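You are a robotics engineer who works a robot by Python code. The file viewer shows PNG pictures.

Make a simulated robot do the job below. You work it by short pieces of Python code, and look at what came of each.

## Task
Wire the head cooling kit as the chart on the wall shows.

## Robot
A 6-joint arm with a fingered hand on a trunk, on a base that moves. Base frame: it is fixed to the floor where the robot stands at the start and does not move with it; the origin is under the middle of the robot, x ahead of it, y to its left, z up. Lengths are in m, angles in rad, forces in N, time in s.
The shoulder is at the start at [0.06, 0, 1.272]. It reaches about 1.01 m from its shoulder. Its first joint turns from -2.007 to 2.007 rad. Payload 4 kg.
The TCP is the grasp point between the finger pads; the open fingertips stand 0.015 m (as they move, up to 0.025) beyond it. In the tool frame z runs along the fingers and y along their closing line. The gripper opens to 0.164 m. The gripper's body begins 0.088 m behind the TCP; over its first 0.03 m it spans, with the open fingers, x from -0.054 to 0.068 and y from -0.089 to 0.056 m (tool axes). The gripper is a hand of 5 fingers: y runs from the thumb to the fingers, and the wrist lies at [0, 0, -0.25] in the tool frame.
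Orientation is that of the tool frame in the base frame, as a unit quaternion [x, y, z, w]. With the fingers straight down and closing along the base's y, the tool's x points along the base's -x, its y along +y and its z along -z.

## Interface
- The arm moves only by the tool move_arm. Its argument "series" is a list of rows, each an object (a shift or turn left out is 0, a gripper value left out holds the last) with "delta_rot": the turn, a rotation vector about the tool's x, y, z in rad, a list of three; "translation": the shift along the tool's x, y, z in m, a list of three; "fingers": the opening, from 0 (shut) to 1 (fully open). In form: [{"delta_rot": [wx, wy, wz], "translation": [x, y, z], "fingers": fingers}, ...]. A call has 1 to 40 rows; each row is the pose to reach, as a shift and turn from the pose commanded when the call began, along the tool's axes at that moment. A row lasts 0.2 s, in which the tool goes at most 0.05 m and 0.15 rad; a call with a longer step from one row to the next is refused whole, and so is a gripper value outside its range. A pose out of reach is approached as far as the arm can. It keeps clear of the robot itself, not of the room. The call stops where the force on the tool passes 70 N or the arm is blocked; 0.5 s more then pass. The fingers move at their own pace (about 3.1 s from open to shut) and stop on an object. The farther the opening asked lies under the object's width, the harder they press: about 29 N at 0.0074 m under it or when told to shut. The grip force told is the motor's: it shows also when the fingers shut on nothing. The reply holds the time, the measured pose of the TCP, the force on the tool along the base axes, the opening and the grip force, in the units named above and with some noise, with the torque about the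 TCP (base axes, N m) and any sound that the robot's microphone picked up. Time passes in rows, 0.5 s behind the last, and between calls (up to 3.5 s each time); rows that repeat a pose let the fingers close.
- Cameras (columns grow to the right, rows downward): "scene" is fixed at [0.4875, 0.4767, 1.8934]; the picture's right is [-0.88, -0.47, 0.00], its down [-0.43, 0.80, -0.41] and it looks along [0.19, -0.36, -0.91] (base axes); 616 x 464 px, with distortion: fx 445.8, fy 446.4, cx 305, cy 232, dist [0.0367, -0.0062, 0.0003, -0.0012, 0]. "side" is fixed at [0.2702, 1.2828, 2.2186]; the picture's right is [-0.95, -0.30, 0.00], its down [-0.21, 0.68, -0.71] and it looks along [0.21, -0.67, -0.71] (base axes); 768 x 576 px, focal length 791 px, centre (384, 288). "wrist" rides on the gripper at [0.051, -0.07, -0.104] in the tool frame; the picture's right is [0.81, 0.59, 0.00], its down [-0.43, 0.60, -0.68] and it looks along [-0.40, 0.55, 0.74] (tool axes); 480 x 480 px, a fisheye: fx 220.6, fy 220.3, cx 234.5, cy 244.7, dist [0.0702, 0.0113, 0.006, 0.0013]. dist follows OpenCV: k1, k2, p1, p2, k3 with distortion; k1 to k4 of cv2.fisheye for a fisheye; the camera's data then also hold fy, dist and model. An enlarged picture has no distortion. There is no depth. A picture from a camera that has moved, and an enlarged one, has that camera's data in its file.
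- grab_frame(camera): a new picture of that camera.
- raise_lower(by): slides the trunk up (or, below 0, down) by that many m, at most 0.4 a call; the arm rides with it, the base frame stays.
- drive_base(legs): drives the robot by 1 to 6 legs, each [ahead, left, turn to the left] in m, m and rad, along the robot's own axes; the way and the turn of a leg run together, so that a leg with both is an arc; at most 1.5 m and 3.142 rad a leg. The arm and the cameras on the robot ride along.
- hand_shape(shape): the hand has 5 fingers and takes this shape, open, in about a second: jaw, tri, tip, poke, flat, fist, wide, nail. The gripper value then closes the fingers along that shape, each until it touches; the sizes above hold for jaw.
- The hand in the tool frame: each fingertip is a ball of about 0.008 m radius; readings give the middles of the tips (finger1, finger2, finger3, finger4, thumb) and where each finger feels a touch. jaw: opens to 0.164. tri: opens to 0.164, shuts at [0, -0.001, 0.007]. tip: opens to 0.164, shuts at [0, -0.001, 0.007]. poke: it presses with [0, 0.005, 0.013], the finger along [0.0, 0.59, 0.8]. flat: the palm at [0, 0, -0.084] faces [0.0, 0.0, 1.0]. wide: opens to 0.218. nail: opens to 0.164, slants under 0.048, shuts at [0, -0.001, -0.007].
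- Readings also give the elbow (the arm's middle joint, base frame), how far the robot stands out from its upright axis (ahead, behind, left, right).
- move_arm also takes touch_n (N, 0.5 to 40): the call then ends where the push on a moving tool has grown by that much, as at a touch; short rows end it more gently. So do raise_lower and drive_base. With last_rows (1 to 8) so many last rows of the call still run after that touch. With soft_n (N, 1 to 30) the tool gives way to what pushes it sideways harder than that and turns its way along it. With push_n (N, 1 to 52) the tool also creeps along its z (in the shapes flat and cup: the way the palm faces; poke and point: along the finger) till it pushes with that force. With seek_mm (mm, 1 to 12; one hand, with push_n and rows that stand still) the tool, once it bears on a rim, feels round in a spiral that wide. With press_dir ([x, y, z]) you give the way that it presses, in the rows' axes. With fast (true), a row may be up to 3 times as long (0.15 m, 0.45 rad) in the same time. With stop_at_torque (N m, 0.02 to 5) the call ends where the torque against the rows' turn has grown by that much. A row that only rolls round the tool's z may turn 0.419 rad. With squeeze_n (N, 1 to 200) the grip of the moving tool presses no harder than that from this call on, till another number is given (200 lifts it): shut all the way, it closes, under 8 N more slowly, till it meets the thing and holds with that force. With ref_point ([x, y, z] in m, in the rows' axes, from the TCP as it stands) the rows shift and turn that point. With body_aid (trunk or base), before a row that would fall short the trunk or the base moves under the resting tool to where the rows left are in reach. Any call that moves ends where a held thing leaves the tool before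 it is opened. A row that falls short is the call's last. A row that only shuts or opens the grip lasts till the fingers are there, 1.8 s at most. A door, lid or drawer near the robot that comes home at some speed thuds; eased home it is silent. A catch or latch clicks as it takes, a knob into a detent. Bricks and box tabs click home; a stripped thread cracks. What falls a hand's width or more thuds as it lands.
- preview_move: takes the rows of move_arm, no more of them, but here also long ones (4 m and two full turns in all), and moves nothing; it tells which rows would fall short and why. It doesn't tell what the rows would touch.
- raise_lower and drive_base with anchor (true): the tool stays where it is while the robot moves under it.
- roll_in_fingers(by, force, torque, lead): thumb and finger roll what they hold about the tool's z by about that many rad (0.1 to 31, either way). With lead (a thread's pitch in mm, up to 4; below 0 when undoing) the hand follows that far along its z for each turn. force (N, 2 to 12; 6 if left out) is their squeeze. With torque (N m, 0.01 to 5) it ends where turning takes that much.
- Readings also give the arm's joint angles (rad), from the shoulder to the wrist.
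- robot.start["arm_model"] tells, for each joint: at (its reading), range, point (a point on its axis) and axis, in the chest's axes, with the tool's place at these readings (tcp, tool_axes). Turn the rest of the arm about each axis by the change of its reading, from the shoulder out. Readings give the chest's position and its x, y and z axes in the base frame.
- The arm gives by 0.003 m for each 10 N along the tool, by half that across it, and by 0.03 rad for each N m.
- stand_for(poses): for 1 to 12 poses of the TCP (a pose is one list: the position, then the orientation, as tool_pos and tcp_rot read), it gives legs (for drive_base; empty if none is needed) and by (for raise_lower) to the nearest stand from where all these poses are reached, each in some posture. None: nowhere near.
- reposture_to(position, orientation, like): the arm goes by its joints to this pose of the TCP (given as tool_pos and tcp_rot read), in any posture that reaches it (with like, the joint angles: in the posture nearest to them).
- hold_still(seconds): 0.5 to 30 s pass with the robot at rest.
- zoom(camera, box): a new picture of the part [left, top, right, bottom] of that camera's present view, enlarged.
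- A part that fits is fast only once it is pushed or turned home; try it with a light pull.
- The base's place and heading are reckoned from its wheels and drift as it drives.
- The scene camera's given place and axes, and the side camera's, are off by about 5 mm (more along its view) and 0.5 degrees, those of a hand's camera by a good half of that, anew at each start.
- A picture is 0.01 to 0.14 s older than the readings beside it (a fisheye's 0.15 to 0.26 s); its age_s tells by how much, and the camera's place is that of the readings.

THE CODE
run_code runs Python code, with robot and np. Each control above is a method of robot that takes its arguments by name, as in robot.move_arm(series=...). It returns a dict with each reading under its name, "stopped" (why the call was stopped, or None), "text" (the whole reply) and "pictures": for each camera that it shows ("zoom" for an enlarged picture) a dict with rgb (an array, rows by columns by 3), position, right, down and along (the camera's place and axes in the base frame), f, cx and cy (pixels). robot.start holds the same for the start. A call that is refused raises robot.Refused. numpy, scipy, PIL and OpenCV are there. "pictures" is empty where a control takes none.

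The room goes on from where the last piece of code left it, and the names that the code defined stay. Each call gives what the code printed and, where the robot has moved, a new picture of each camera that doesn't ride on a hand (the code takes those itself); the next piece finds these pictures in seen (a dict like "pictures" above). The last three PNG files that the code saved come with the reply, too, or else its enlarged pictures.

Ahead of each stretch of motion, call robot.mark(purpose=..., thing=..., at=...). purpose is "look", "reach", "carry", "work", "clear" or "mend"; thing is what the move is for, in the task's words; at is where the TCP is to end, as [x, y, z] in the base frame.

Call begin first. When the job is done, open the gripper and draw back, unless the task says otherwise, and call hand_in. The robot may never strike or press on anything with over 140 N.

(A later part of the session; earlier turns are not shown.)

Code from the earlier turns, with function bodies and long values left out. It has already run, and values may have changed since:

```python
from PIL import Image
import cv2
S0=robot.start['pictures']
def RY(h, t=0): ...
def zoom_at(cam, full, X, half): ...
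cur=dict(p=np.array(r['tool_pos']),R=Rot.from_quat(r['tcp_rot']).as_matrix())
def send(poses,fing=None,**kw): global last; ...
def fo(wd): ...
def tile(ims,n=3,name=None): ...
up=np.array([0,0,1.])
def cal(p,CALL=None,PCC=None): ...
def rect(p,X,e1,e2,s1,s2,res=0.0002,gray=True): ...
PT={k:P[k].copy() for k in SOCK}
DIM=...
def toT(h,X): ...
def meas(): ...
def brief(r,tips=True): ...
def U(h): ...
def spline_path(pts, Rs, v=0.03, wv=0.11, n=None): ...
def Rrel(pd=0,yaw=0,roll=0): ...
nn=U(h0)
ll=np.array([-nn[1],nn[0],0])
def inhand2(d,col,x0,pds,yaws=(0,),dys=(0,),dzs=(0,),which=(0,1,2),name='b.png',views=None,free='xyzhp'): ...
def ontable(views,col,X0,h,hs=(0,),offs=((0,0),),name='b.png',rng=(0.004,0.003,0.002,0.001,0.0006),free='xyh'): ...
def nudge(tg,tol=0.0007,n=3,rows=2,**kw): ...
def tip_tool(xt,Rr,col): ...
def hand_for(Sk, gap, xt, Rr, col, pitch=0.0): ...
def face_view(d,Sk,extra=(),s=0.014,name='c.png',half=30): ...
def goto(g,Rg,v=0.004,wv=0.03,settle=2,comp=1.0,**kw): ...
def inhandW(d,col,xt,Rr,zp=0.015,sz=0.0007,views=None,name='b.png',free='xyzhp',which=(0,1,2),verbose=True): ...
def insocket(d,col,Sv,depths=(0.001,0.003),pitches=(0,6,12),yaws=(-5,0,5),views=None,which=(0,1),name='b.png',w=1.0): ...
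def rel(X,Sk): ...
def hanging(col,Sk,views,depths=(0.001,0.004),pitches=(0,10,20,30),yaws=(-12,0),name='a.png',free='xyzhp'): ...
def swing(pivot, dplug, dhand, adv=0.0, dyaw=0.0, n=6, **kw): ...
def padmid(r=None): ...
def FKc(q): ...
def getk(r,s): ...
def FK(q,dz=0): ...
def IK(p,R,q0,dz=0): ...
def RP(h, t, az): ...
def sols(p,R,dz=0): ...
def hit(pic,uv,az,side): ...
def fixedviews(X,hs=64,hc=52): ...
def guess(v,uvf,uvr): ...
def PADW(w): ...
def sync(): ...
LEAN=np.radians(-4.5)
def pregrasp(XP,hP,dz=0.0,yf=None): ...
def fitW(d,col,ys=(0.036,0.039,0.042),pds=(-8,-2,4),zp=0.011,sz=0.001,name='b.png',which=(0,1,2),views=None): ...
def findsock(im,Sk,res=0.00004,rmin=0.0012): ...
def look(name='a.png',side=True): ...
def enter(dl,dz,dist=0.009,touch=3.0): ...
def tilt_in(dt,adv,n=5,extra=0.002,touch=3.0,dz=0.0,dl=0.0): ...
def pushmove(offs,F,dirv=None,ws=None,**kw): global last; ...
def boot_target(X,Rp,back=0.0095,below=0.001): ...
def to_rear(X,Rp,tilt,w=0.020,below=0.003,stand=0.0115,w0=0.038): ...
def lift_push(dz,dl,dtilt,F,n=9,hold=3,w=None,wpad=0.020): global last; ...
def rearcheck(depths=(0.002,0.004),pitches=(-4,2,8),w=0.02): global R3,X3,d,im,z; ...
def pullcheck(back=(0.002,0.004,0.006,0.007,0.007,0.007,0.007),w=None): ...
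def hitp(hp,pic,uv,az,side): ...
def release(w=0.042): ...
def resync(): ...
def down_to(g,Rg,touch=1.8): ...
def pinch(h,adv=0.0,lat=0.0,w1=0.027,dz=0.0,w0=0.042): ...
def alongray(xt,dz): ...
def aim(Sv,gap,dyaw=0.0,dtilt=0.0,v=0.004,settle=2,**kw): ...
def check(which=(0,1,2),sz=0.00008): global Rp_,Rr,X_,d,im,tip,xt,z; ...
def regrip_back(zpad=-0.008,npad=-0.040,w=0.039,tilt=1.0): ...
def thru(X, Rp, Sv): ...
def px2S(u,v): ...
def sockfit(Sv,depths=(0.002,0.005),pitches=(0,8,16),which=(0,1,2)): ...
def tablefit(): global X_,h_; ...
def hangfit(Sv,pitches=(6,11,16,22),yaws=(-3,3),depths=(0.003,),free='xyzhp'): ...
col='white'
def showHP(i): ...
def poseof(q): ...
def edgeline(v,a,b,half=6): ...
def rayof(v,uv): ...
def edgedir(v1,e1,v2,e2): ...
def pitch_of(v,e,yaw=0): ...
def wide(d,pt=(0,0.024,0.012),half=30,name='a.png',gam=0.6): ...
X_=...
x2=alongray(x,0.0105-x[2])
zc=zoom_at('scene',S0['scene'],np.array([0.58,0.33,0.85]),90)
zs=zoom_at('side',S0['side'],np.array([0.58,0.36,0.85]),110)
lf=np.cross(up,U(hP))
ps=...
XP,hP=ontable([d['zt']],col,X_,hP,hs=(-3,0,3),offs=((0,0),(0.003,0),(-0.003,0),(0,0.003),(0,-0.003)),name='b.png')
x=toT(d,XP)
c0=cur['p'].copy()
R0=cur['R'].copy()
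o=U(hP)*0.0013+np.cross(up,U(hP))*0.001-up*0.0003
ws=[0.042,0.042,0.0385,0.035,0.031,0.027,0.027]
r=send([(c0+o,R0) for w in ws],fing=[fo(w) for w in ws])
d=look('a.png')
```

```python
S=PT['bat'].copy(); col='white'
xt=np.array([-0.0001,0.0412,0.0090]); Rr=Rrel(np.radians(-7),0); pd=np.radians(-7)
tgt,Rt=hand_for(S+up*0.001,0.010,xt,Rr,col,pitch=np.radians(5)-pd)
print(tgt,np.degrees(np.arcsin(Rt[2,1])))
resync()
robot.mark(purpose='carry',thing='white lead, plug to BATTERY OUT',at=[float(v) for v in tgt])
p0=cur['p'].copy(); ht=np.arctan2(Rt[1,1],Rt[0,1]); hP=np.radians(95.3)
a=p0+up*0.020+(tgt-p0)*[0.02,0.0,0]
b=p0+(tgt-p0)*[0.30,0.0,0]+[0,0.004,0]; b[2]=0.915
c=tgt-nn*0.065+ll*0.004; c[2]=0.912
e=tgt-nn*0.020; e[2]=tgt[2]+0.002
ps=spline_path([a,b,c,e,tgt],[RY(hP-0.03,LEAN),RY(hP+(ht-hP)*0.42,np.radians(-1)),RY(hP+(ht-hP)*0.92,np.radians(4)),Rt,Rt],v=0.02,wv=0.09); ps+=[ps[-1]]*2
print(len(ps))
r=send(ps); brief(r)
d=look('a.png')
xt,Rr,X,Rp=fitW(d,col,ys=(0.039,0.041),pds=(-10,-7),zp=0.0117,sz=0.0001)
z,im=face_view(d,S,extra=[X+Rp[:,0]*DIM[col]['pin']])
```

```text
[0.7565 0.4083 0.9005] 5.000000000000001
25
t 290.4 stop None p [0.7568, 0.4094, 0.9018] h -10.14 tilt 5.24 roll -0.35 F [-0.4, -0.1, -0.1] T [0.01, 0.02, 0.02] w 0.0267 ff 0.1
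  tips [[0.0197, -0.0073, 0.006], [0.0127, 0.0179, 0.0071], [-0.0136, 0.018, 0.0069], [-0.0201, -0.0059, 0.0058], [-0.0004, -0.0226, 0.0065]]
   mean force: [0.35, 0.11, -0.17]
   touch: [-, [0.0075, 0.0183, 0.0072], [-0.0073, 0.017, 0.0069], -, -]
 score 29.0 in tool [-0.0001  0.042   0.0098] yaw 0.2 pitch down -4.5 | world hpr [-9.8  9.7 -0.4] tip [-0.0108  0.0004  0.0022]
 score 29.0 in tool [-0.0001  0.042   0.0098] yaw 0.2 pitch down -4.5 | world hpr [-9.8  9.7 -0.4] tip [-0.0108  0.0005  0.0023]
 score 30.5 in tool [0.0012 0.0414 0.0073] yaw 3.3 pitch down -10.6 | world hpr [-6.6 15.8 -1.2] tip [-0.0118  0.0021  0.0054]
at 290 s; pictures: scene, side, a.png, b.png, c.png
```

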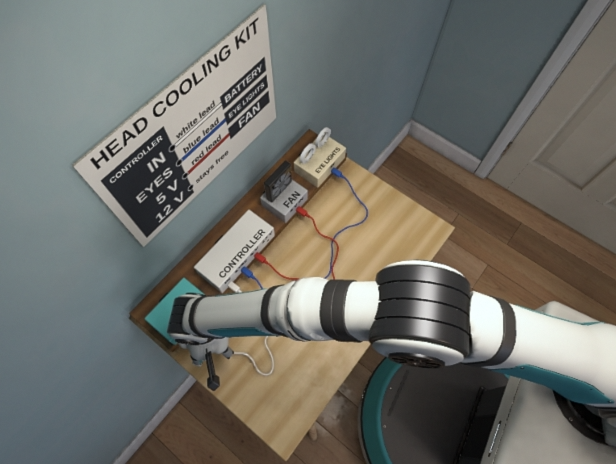

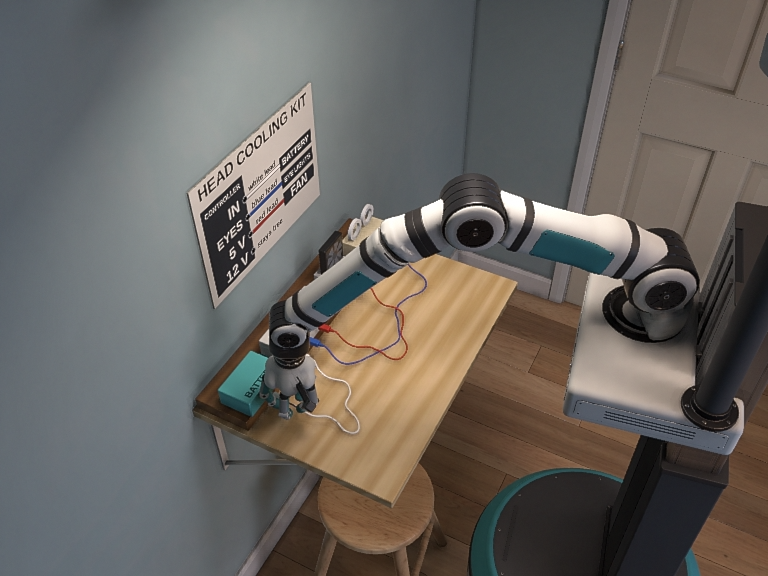

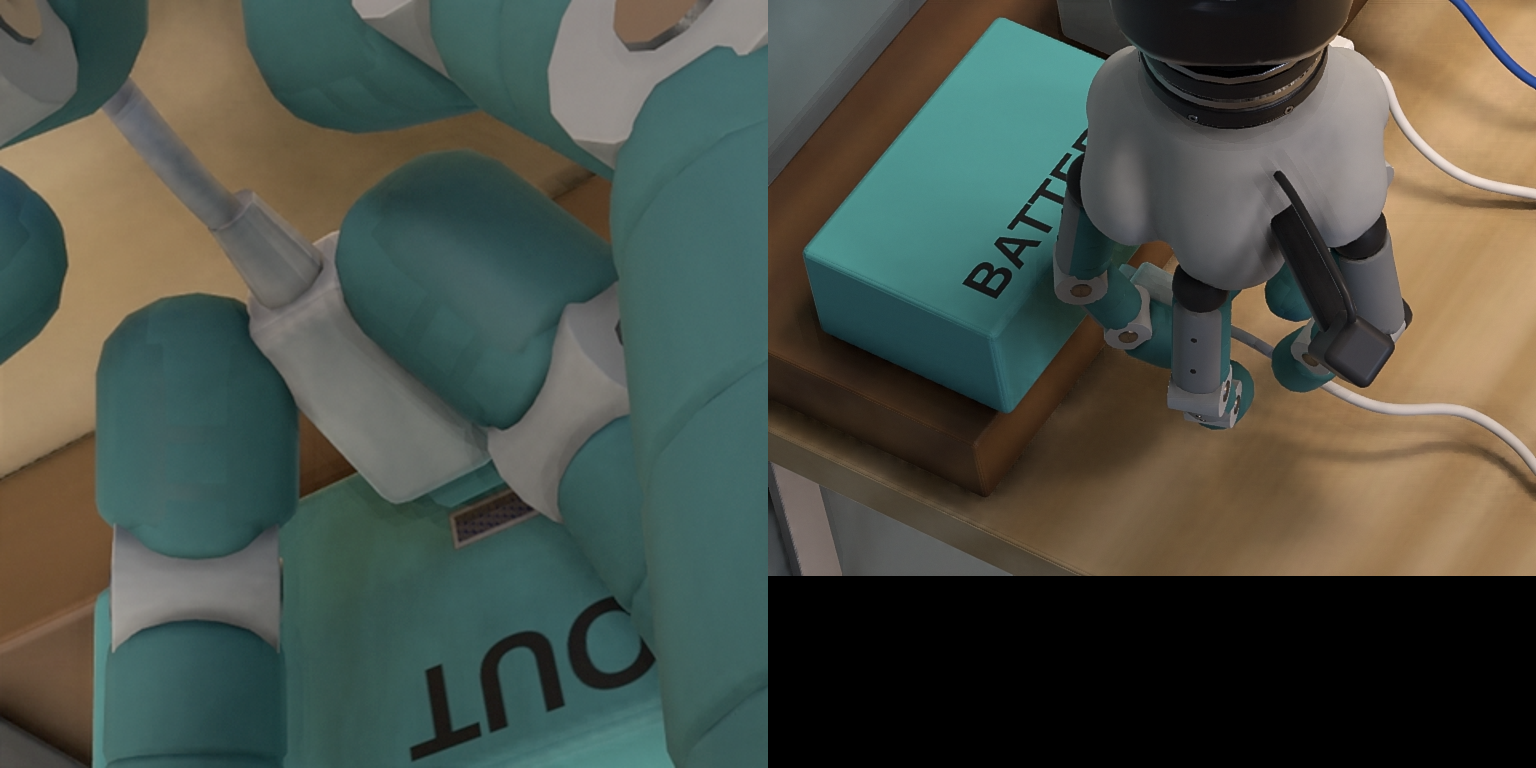

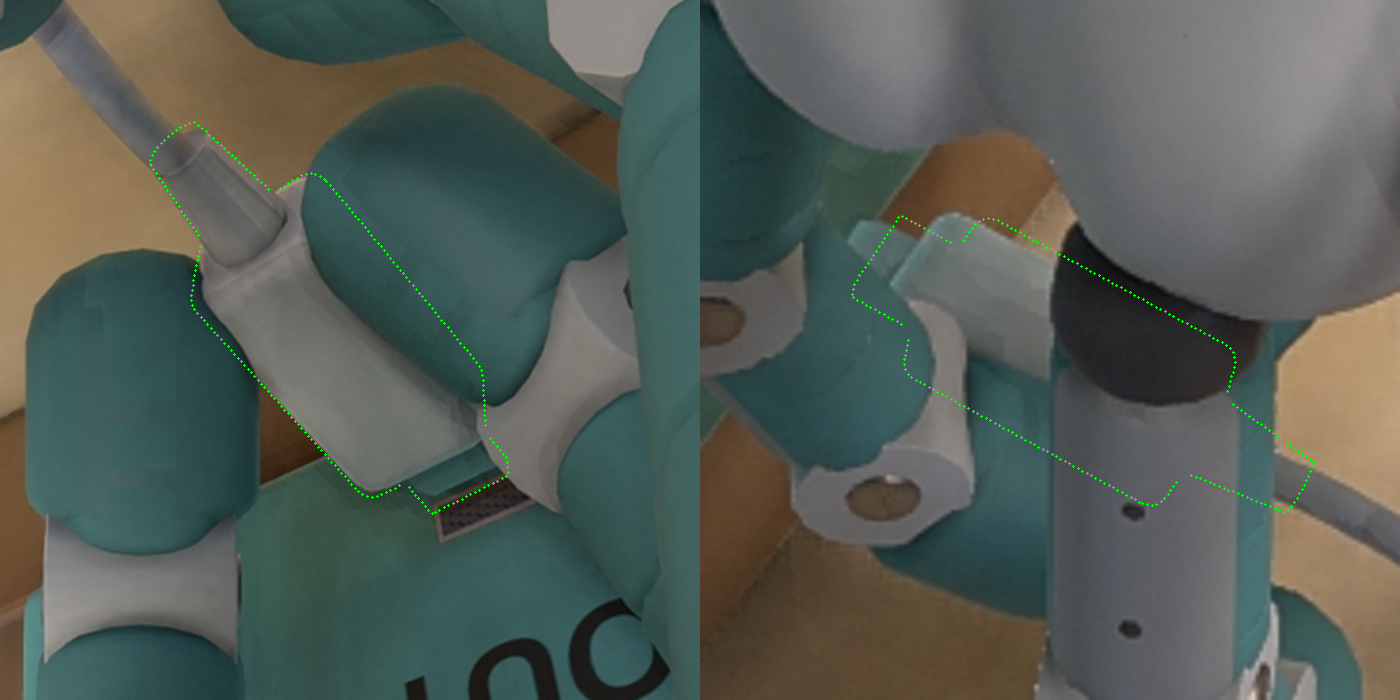

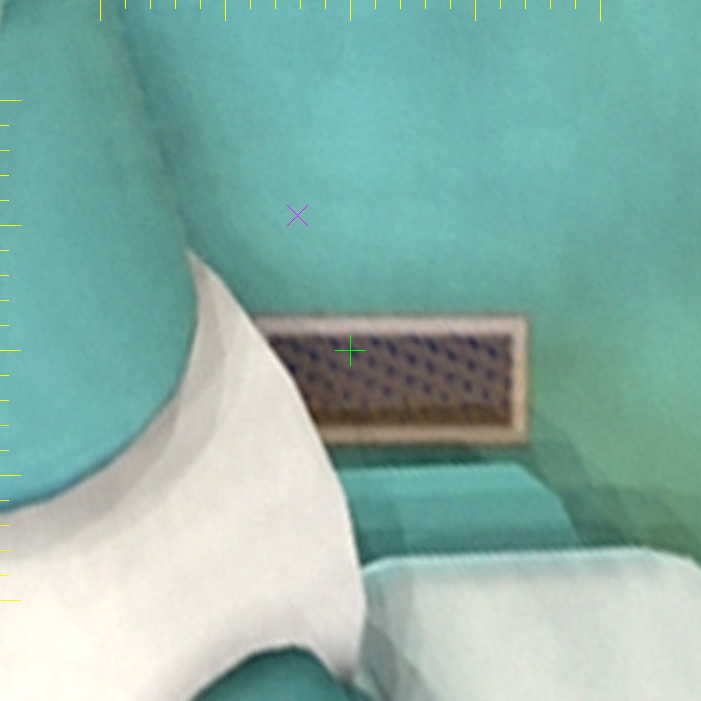

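```python
xt=np.array([-0.0001,0.042,0.0098]); Rr=Rrel(np.radians(-5),np.radians(0.2))
cam=cal(d['zt'])['position']; Sv=px2S(391,380); v=Sv-cam; Sv3=Sv-v*(0.003/(v@nn)); print(rel(Sv3,S))
robot.mark(purpose='carry',thing='white plug to BATTERY OUT slot',at=[float(v) for v in meas()[0]+nn*0.005])
r=aim(Sv3,0.003,dyaw=np.radians(-1.1),dtilt=0.0); brief(r)
d=look('a.png'); z,im=face_view(d,S); print(rel(d['rd']['p']+d['rd']['R']@tip_tool(xt,Rr,col),S))
```

```text
[-0.003  -0.0004  0.0011]
shift [ 0.0048  0.     -0.0013]
t 291.2 stop None p [0.7595, 0.4078, 0.9009] h -11.03 tilt 5.17 roll -0.4 F [-0.4, 0.0, -0.1] T [0.02, 0.03, -0.03] w 0.0264 ff 0.0
  tips [[0.0197, -0.0073, 0.006], [0.0127, 0.0179, 0.0071], [-0.0136, 0.018, 0.0069], [-0.0201, -0.0059, 0.0058], [-0.0004, -0.0226, 0.0065]]
   mean force: [-0.45, 0.08, -0.37]
   touch: [-, [0.0066, 0.0179, 0.0072], [-0.0065, 0.0173, 0.0072], -, -]
[-0.0065 -0.0002  0.0004]
at 291 s; pictures: scene, side, a.png, c.png
```

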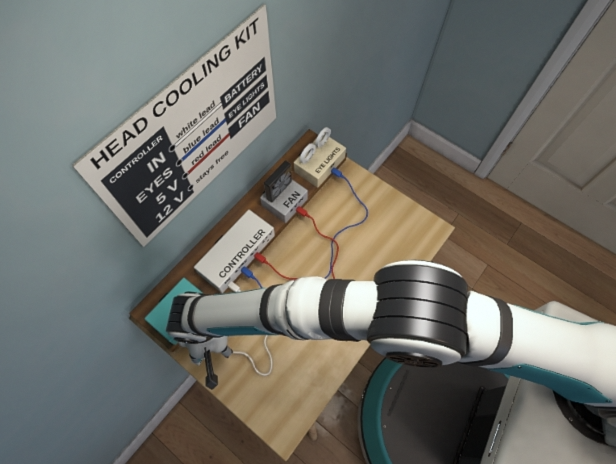

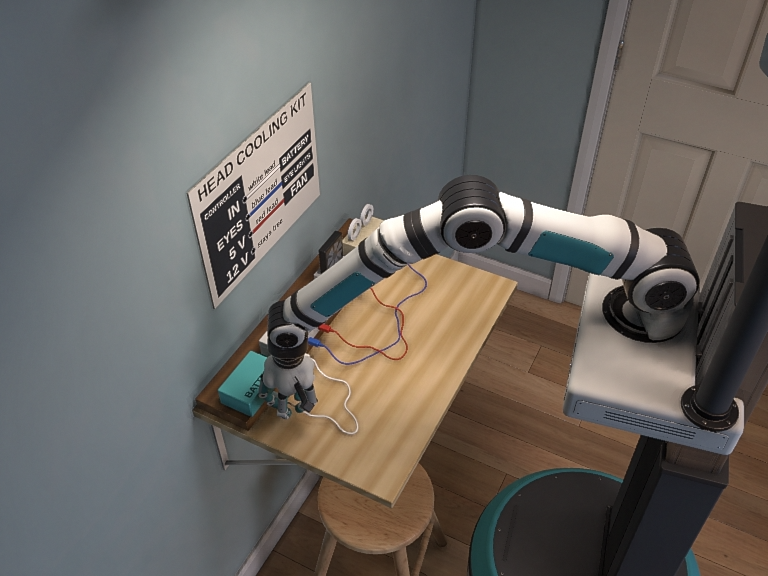

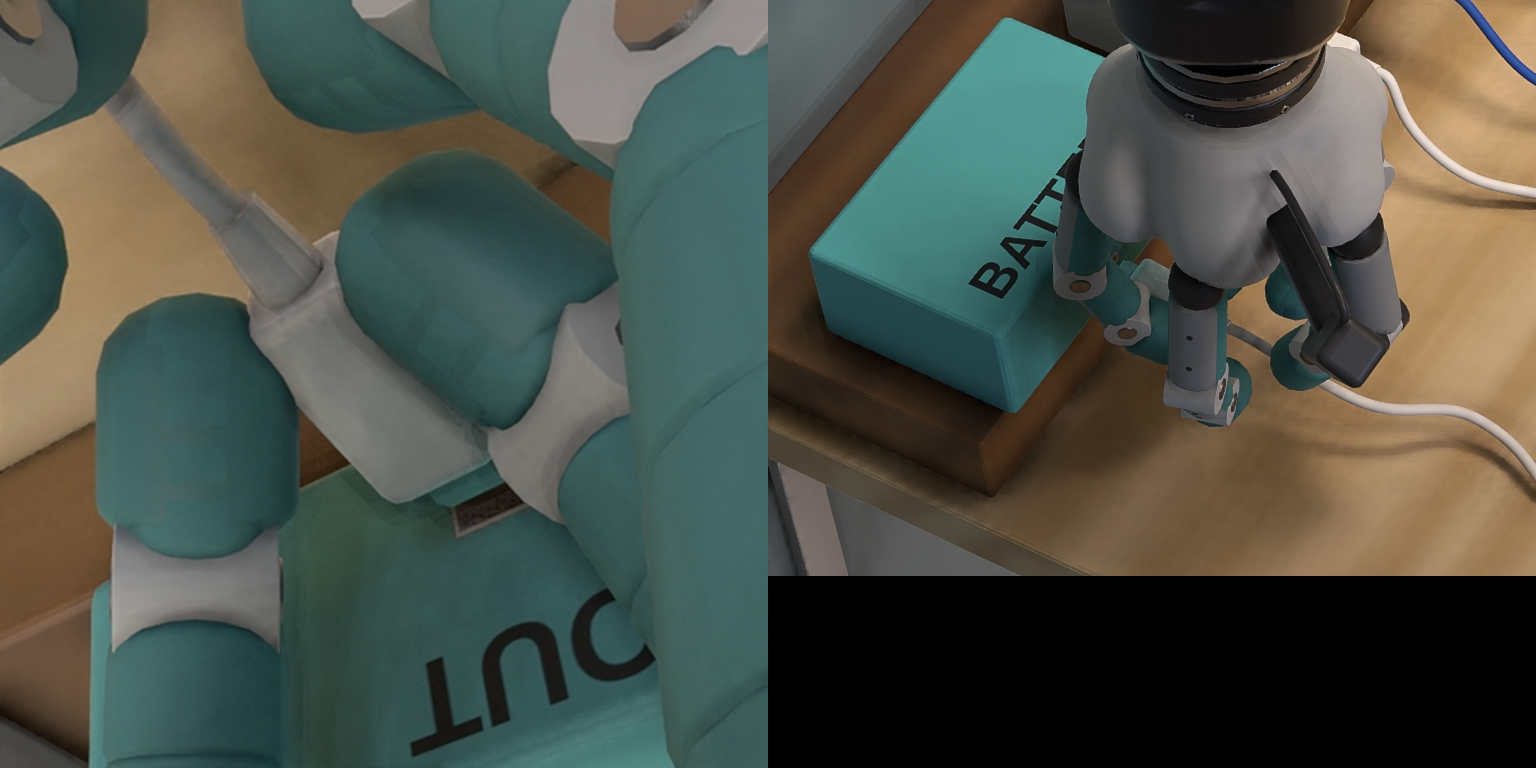

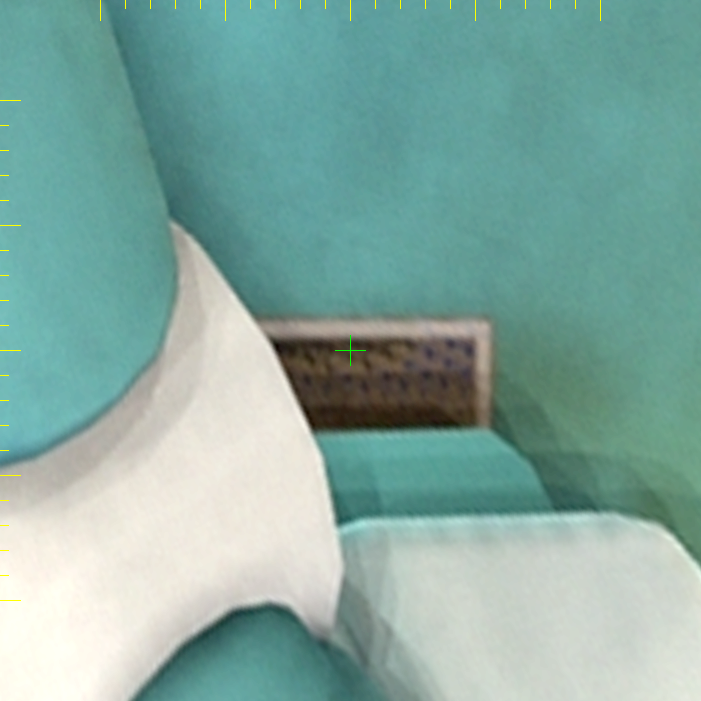

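```python
def slotview(d,name='b.png',n=4):
    acc=[]
    for i in range(n):
        z=zoom_at('wrist',d['w'],S,40); z['pose']=d['w']['pose']
        im,ok=rect(cal(z),S,-ll,-up,0.014,0.014,0.00004,gray=False); acc.append(im.astype(np.float32))
    im=np.mean(acc,0)[270:520,200:600]; lo,hi=np.percentile(im[70:150,90:260],[1,99])
    o=np.clip((im-lo)/(hi-lo+1e-6)*230,0,255).astype(np.uint8); o=cv2.resize(o,None,fx=3,fy=3,interpolation=cv2.INTER_CUBIC)
    for u in range(200,600,50): cv2.putText(o,str(u),((u-200)*3,20),0,0.6,(255,0,0),2); cv2.line(o,((u-200)*3,0),((u-200)*3,40),(255,0,0),1)
    for v in range(300,520,25): cv2.putText(o,str(v),(0,(v-270)*3),0,0.6,(255,0,0),2); cv2.line(o,(0,(v-270)*3),(60,(v-270)*3),(255,0,0),1)
    Image.fromarray(o).save(name)
slotview(d)
```

```text
at 291 s; pictures: b.png
```

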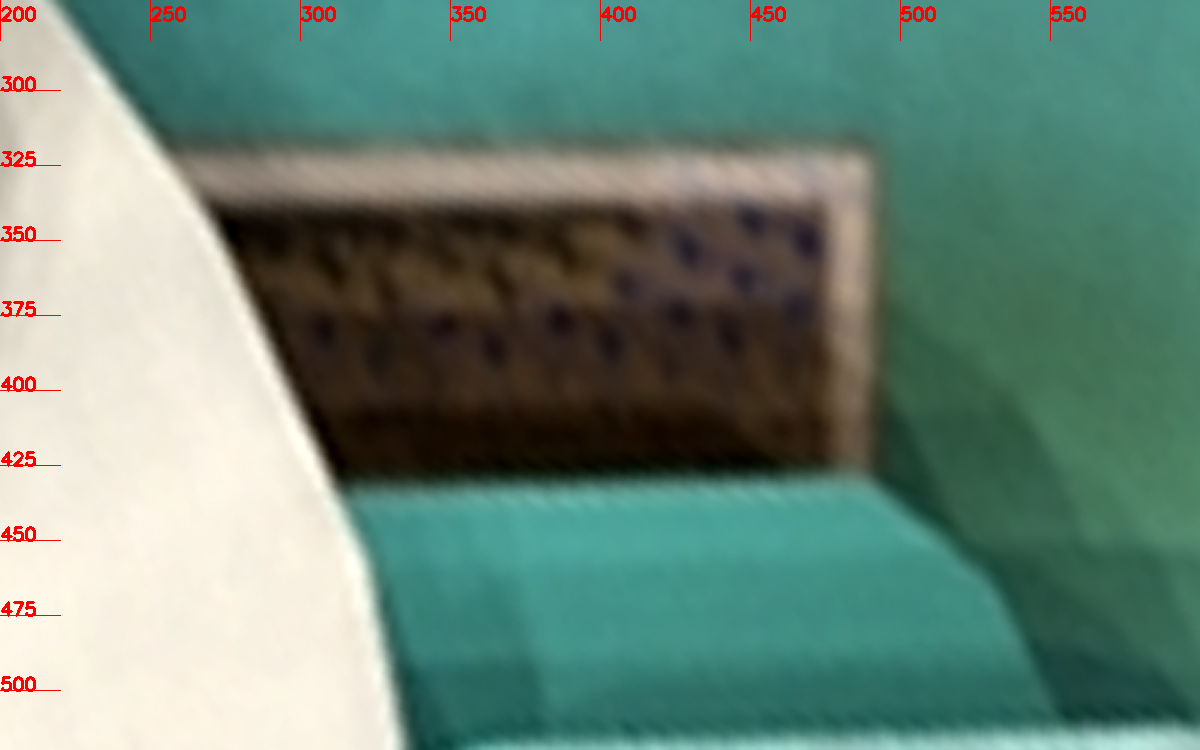

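```python
robot.mark(purpose='work',thing='white plug into BATTERY OUT slot',at=[float(v) for v in meas()[0]+nn*0.005])
r=enter(0.0012,0.0008,dist=0.008,touch=2.3); brief(r)
d=look('a.png'); z,im=face_view(d,S)
o=inhandW(d,col,np.array([-0.0001,0.0415,0.0098]),Rrel(np.radians(-5),0),zp=0.0117,sz=0.0001,which=(0,2))
```

```text
advanced [0.004  0.0013 0.0003]
t 293.1 stop stopped in row 7: the force on the tool changed by as much as was asked; the commanded pose now lies on the row's line, as far along as the tool got p [0.7637, 0.4084, 0.9012] h -11.03 tilt 5.17 roll -0.4 F [-0.8, 0.6, -0.9] T [0.0, -0.03, -0.02] w 0.026 ff 0.0
  tips [[0.0197, -0.0073, 0.006], [0.0127, 0.0173, 0.0056], [-0.0136, 0.018, 0.0069], [-0.0201, -0.0059, 0.0058], [0.0006, -0.0207, 0.0075]]
   touch: [-, [0.0074, 0.0173, 0.0051], [-0.0064, 0.0155, 0.0069], -, -]
   stopped in row 7: the force on the tool changed by as much as was asked; the commanded pose now lies on the row's line, as far along as the tool got
 in tool [0.0004 0.0405 0.0092] yaw -0.1 pitch down -6.4 | world hpr [-11.1  11.6  -0.4] score 17.3
at 293 s; pictures: scene, side, a.png, c.png, b.png
```

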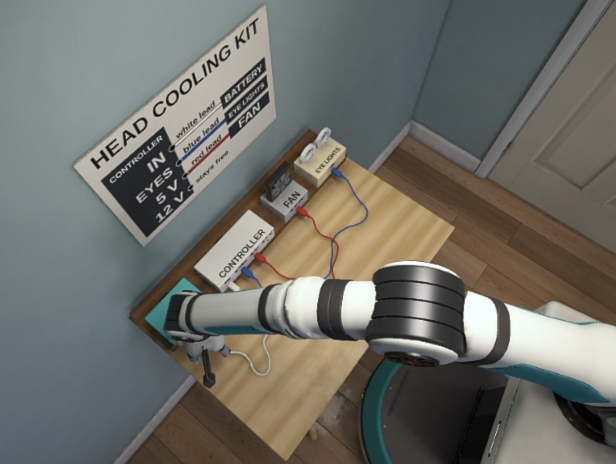

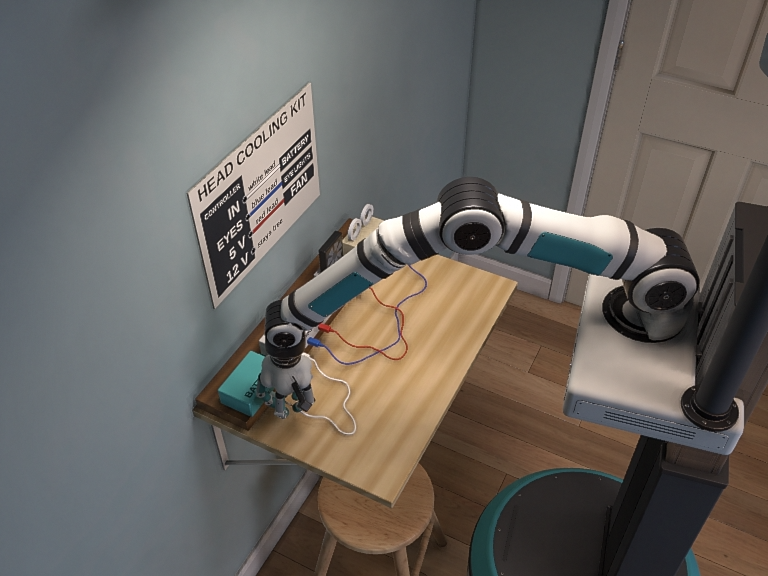

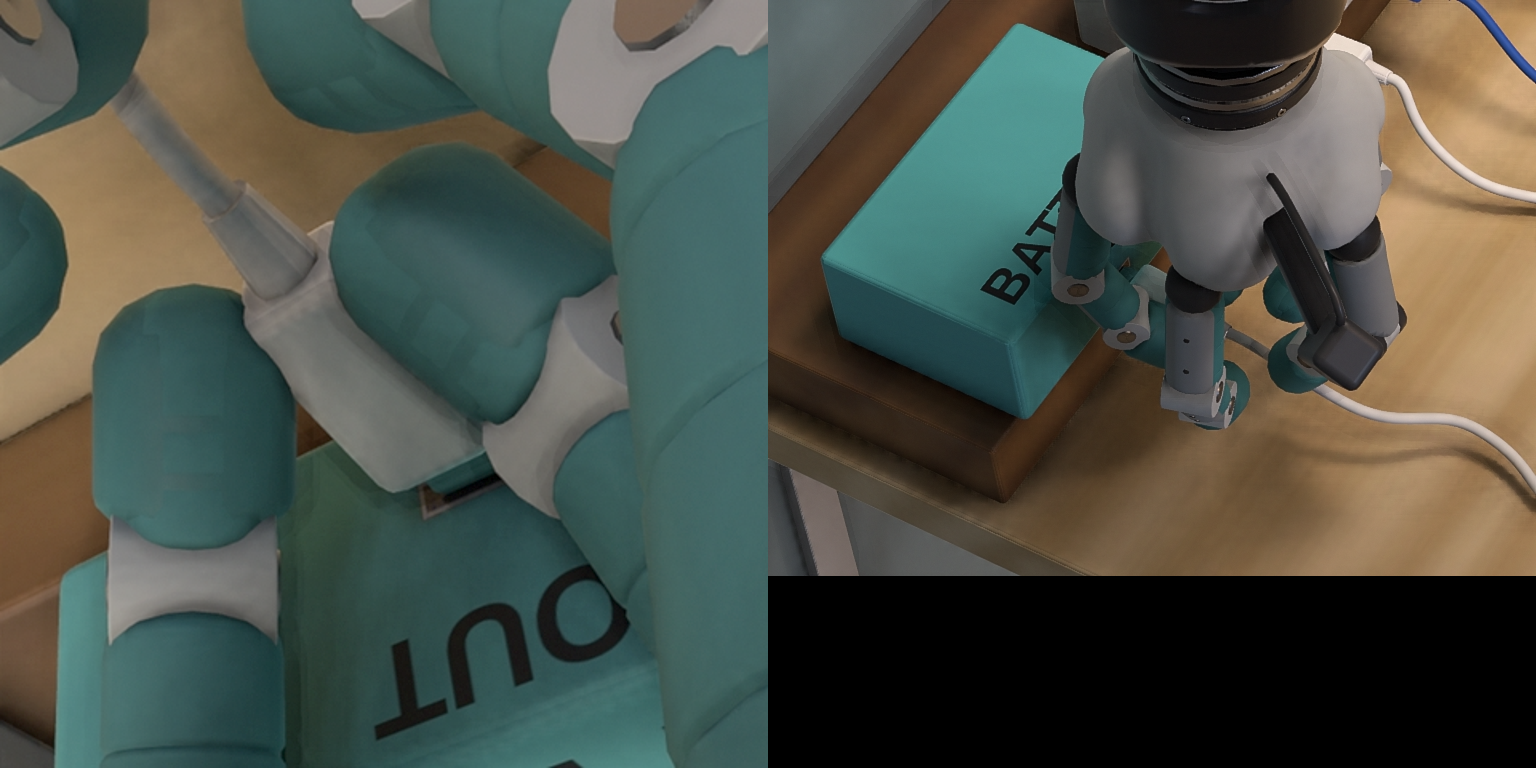

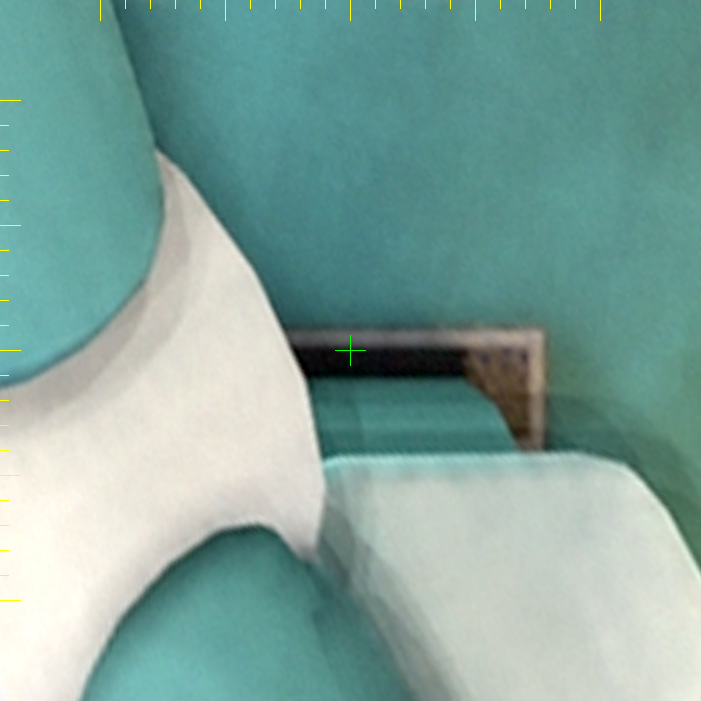

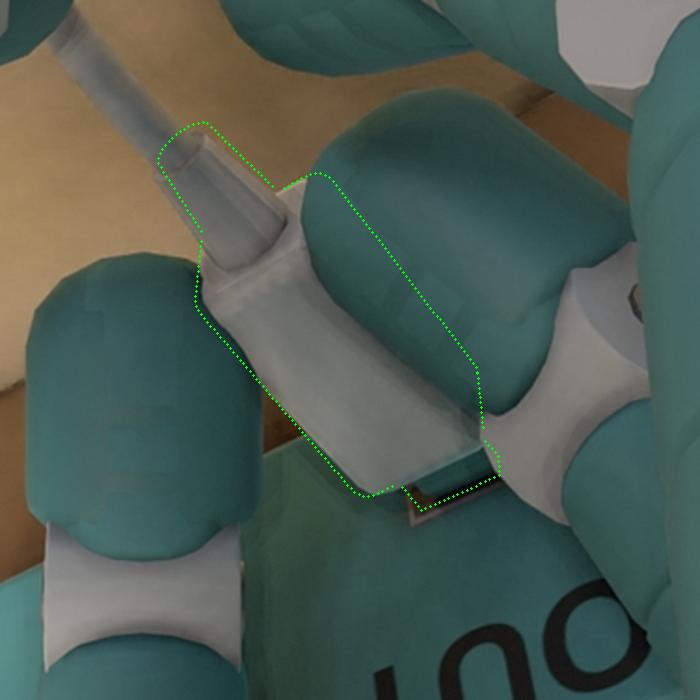

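```python
m0=meas()[0]; o=-ll*0.0012+up*0.0012
r=pushmove([o*0.4,o*0.8,o,o,o],2.6); brief(r); print(rel(meas()[0],m0))
d=look('a.png'); z,im=face_view(d,S)
```

```text
t 294.6 stop None p [0.7648, 0.4063, 0.9037] h -11.03 tilt 5.01 roll -0.41 F [-3.8, 1.4, -1.1] T [0.03, 0.05, 0.04] w 0.028 ff 0.1
  tips [[0.0197, -0.0073, 0.006], [0.0127, 0.0173, 0.0056], [-0.0129, 0.0171, 0.0068], [-0.0201, -0.0059, 0.0058], [0.0, -0.0209, 0.0057]]
   mean force: [-2.76, 1.08, -0.61]
   touch: [-, [0.0068, 0.0179, 0.006], [-0.007, 0.0165, 0.007], -, -]
[ 0.0015 -0.0019  0.0025]
at 295 s; pictures: scene, side, a.png, c.png
```

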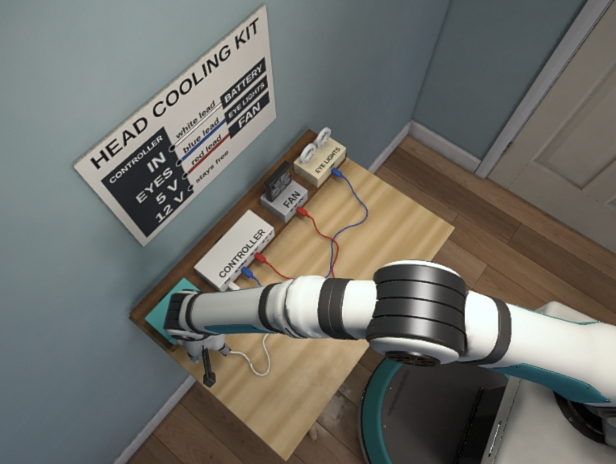

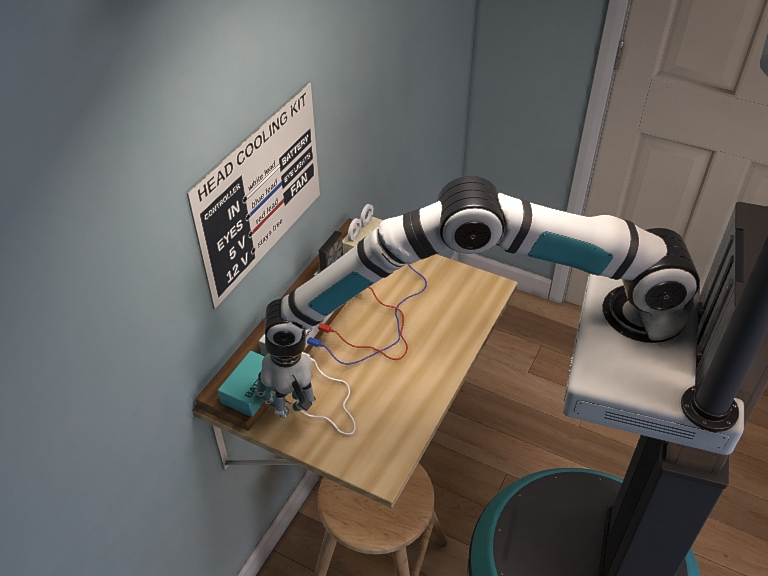

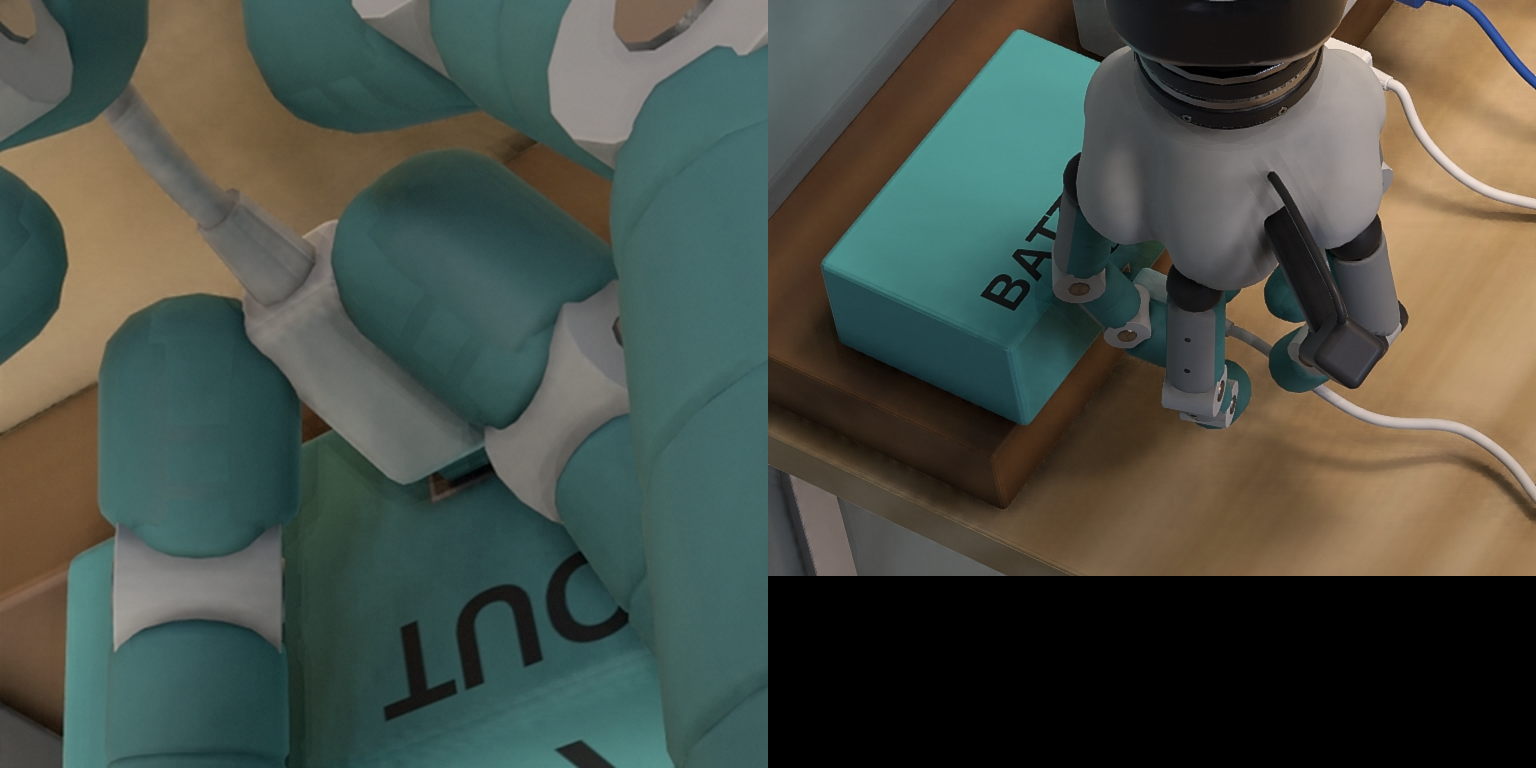

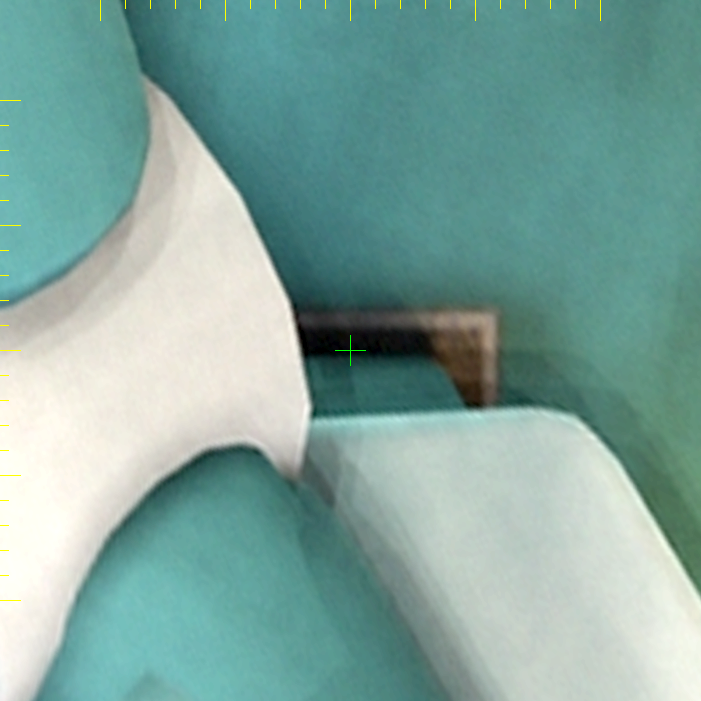

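```python
m0=meas()[0]
r=lift_push(0.003,0.0006,np.radians(10.3),3.2,n=9,hold=3,wpad=0.027); brief(r); print(rel(meas()[0],m0),'pads',rel(padmid(),S))
d=look('a.png'); z,im=face_view(d,S)
xt,Rr,X,Rp=fitW(d,col,ys=(0.036,0.038,0.040),pds=(6,10,14),zp=0.012,sz=0.0001,which=(0,2))
```

```text
t 298.2 stop None p [0.7643, 0.4074, 0.9017] h -11.31 tilt 15.36 roll 0.05 F [-3.4, 0.4, -1.7] T [0.0, 0.11, 0.03] w 0.0271 ff 0.1
  tips [[0.0197, -0.0073, 0.006], [0.0129, 0.018, 0.007], [-0.0127, 0.0178, 0.006], [-0.0201, -0.0059, 0.0058], [0.0, -0.0211, 0.0075]]
   mean force: [-2.84, 0.87, -1.53]
   touch: [-, [0.0071, 0.0176, 0.0076], [-0.007, 0.0166, 0.0058], -, -]
[-0.0007  0.001  -0.002 ] pads [-0.0315  0.0003  0.0047]
 score 11.6 in tool [0.001  0.0386 0.0165] yaw 1.0 pitch down 12.2 | world hpr [-10.3   3.3  -0. ] tip [-0.0023  0.0004  0.0013]
 score 12.0 in tool [0.0011 0.0387 0.0163] yaw 1.2 pitch down 11.9 | world hpr [-10.1   3.6  -0.2] tip [-0.0023  0.0004  0.0015]
 score 12.0 in tool [-0.0011  0.0383  0.0162] yaw -3.8 pitch down 11.6 | world hpr [-15.    3.9   0.4] tip [-0.0028 -0.0023  0.0016]
at 298 s; pictures: scene, side, a.png, c.png, b.png
```

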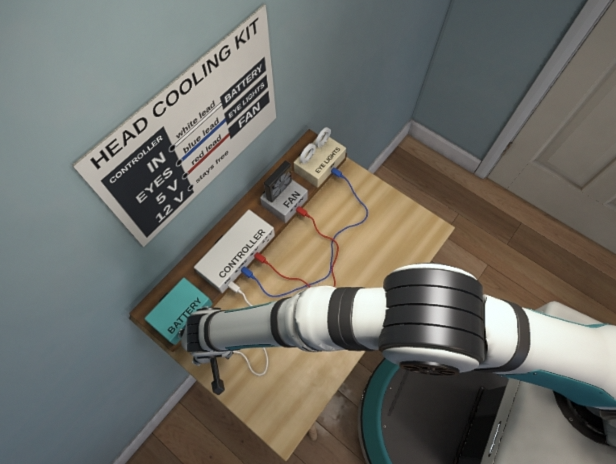

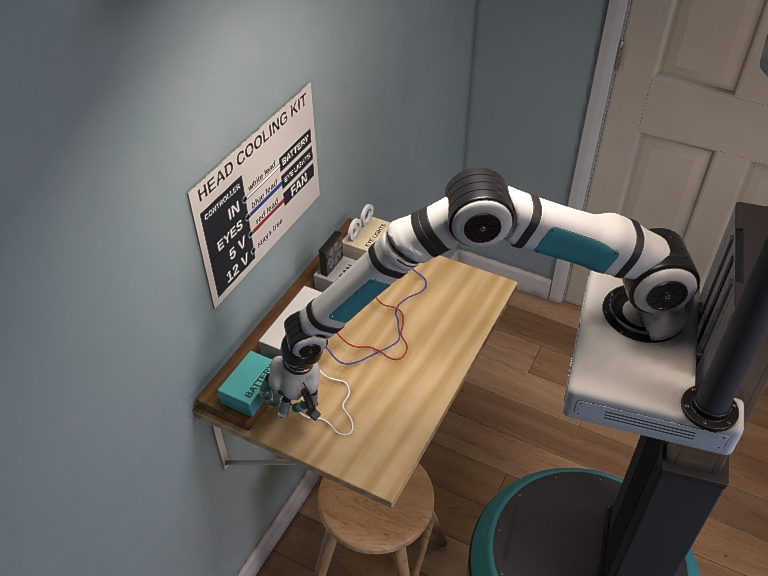

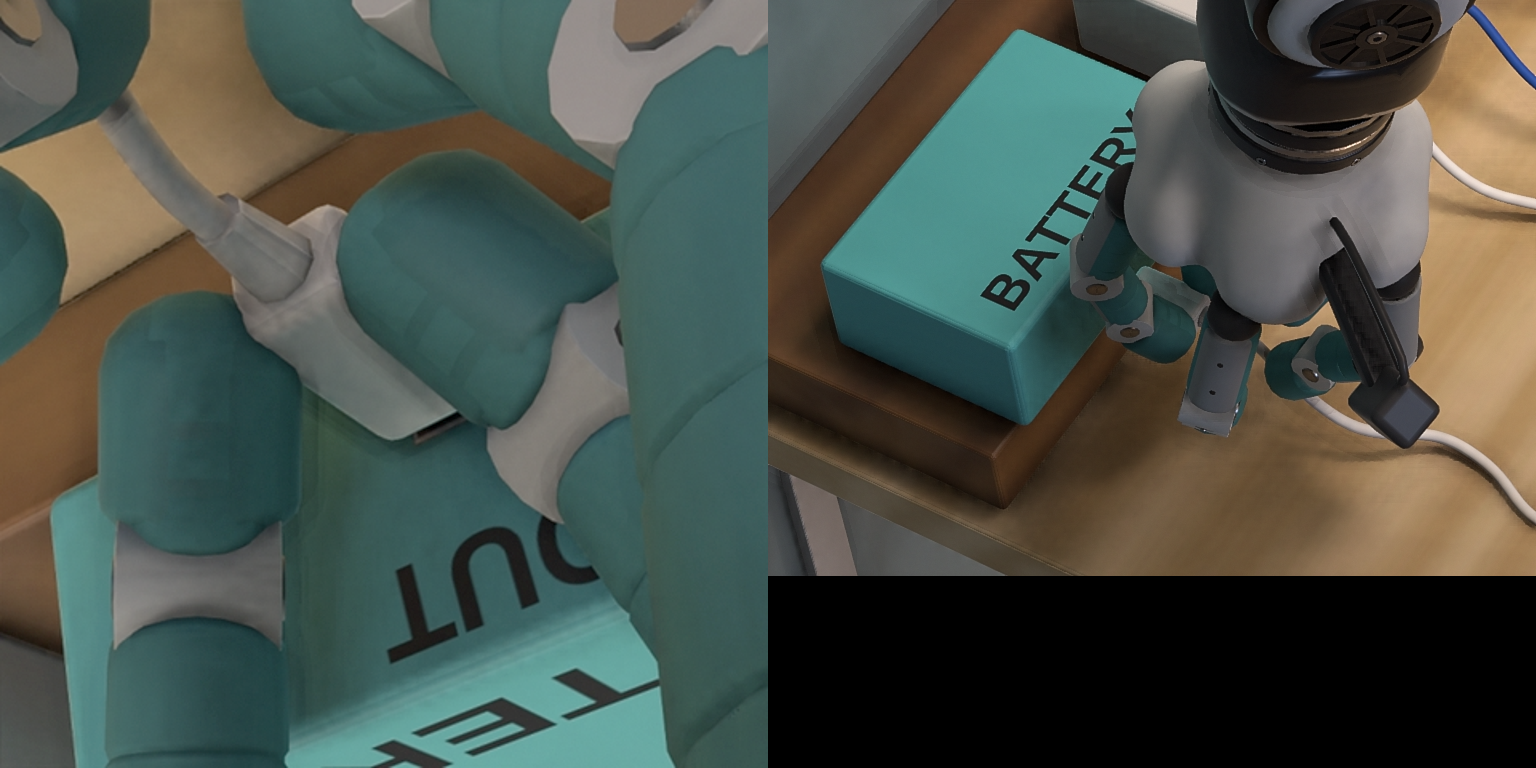

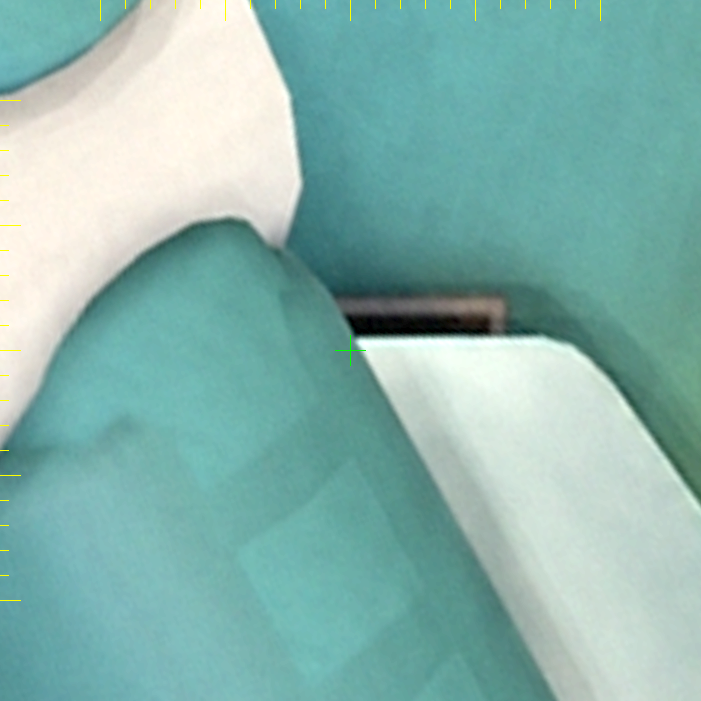

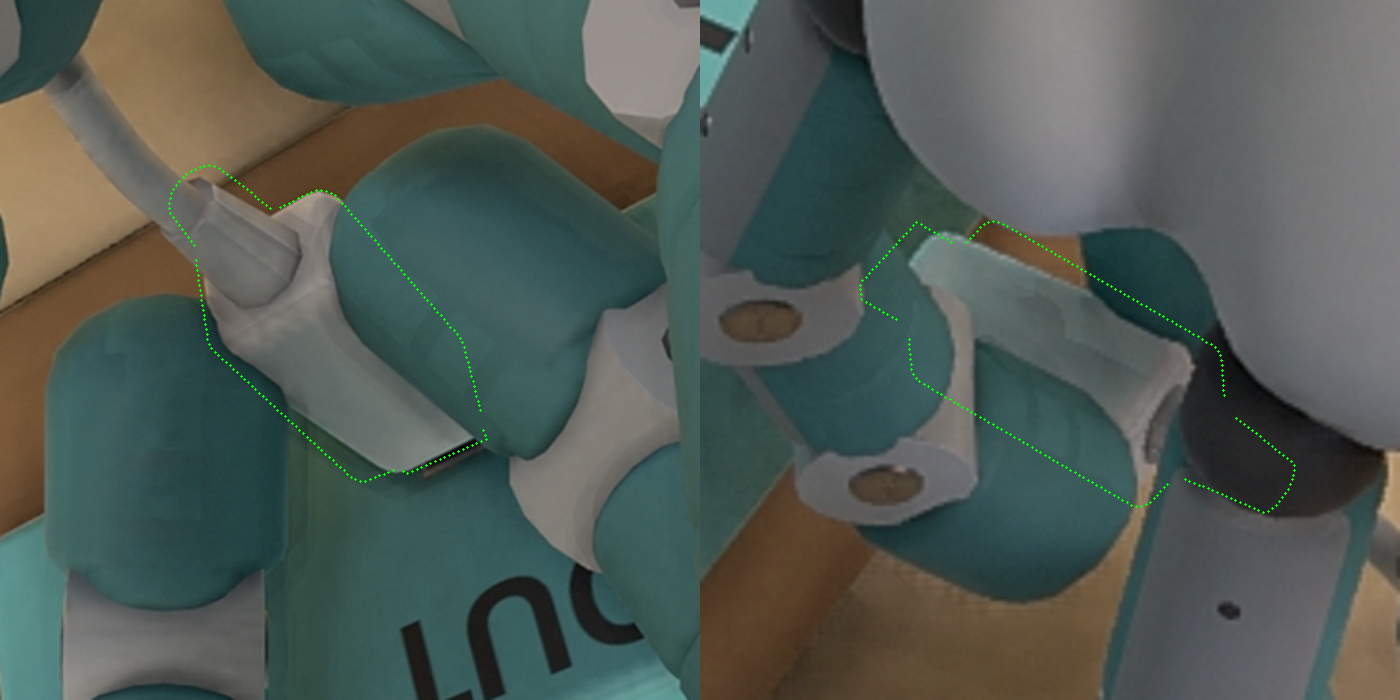

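```python
z=zoom_at('wrist',d['w'],S,40); z['pose']=d['w']['pose']
im,ok=rect(cal(z),S,-ll,-up,0.014,0.014,0.00004,gray=False); im=im.astype(np.float32)
o=np.clip(255*(im[270:370,320:560]/90.)**0.8,0,255).astype(np.uint8); o=cv2.resize(o,None,fx=5,fy=5,interpolation=cv2.INTER_CUBIC); Image.fromarray(o).save('b.png')
print(np.round(im[290:345:3,380:430].mean(1)).astype(int).tolist())
zs=zoom_at('side',S0['side'],S-nn*0.01,22); Image.fromarray((255*(zs['rgb']/255.)**0.7).astype(np.uint8)).save('a.png')
```

```text
[[11, 23, 22], [12, 20, 20], [16, 21, 21], [24, 26, 26], [30, 31, 31], [32, 32, 32], [31, 31, 32], [26, 26, 27], [16, 16, 17], [7, 7, 7], [2, 2, 3], [2, 2, 2], [2, 3, 3], [0, 0, 0], [0, 2, 1], [18, 27, 25], [61, 74, 70], [91, 106, 102], [93, 108, 102]]
at 298 s; pictures: b.png, a.png
```

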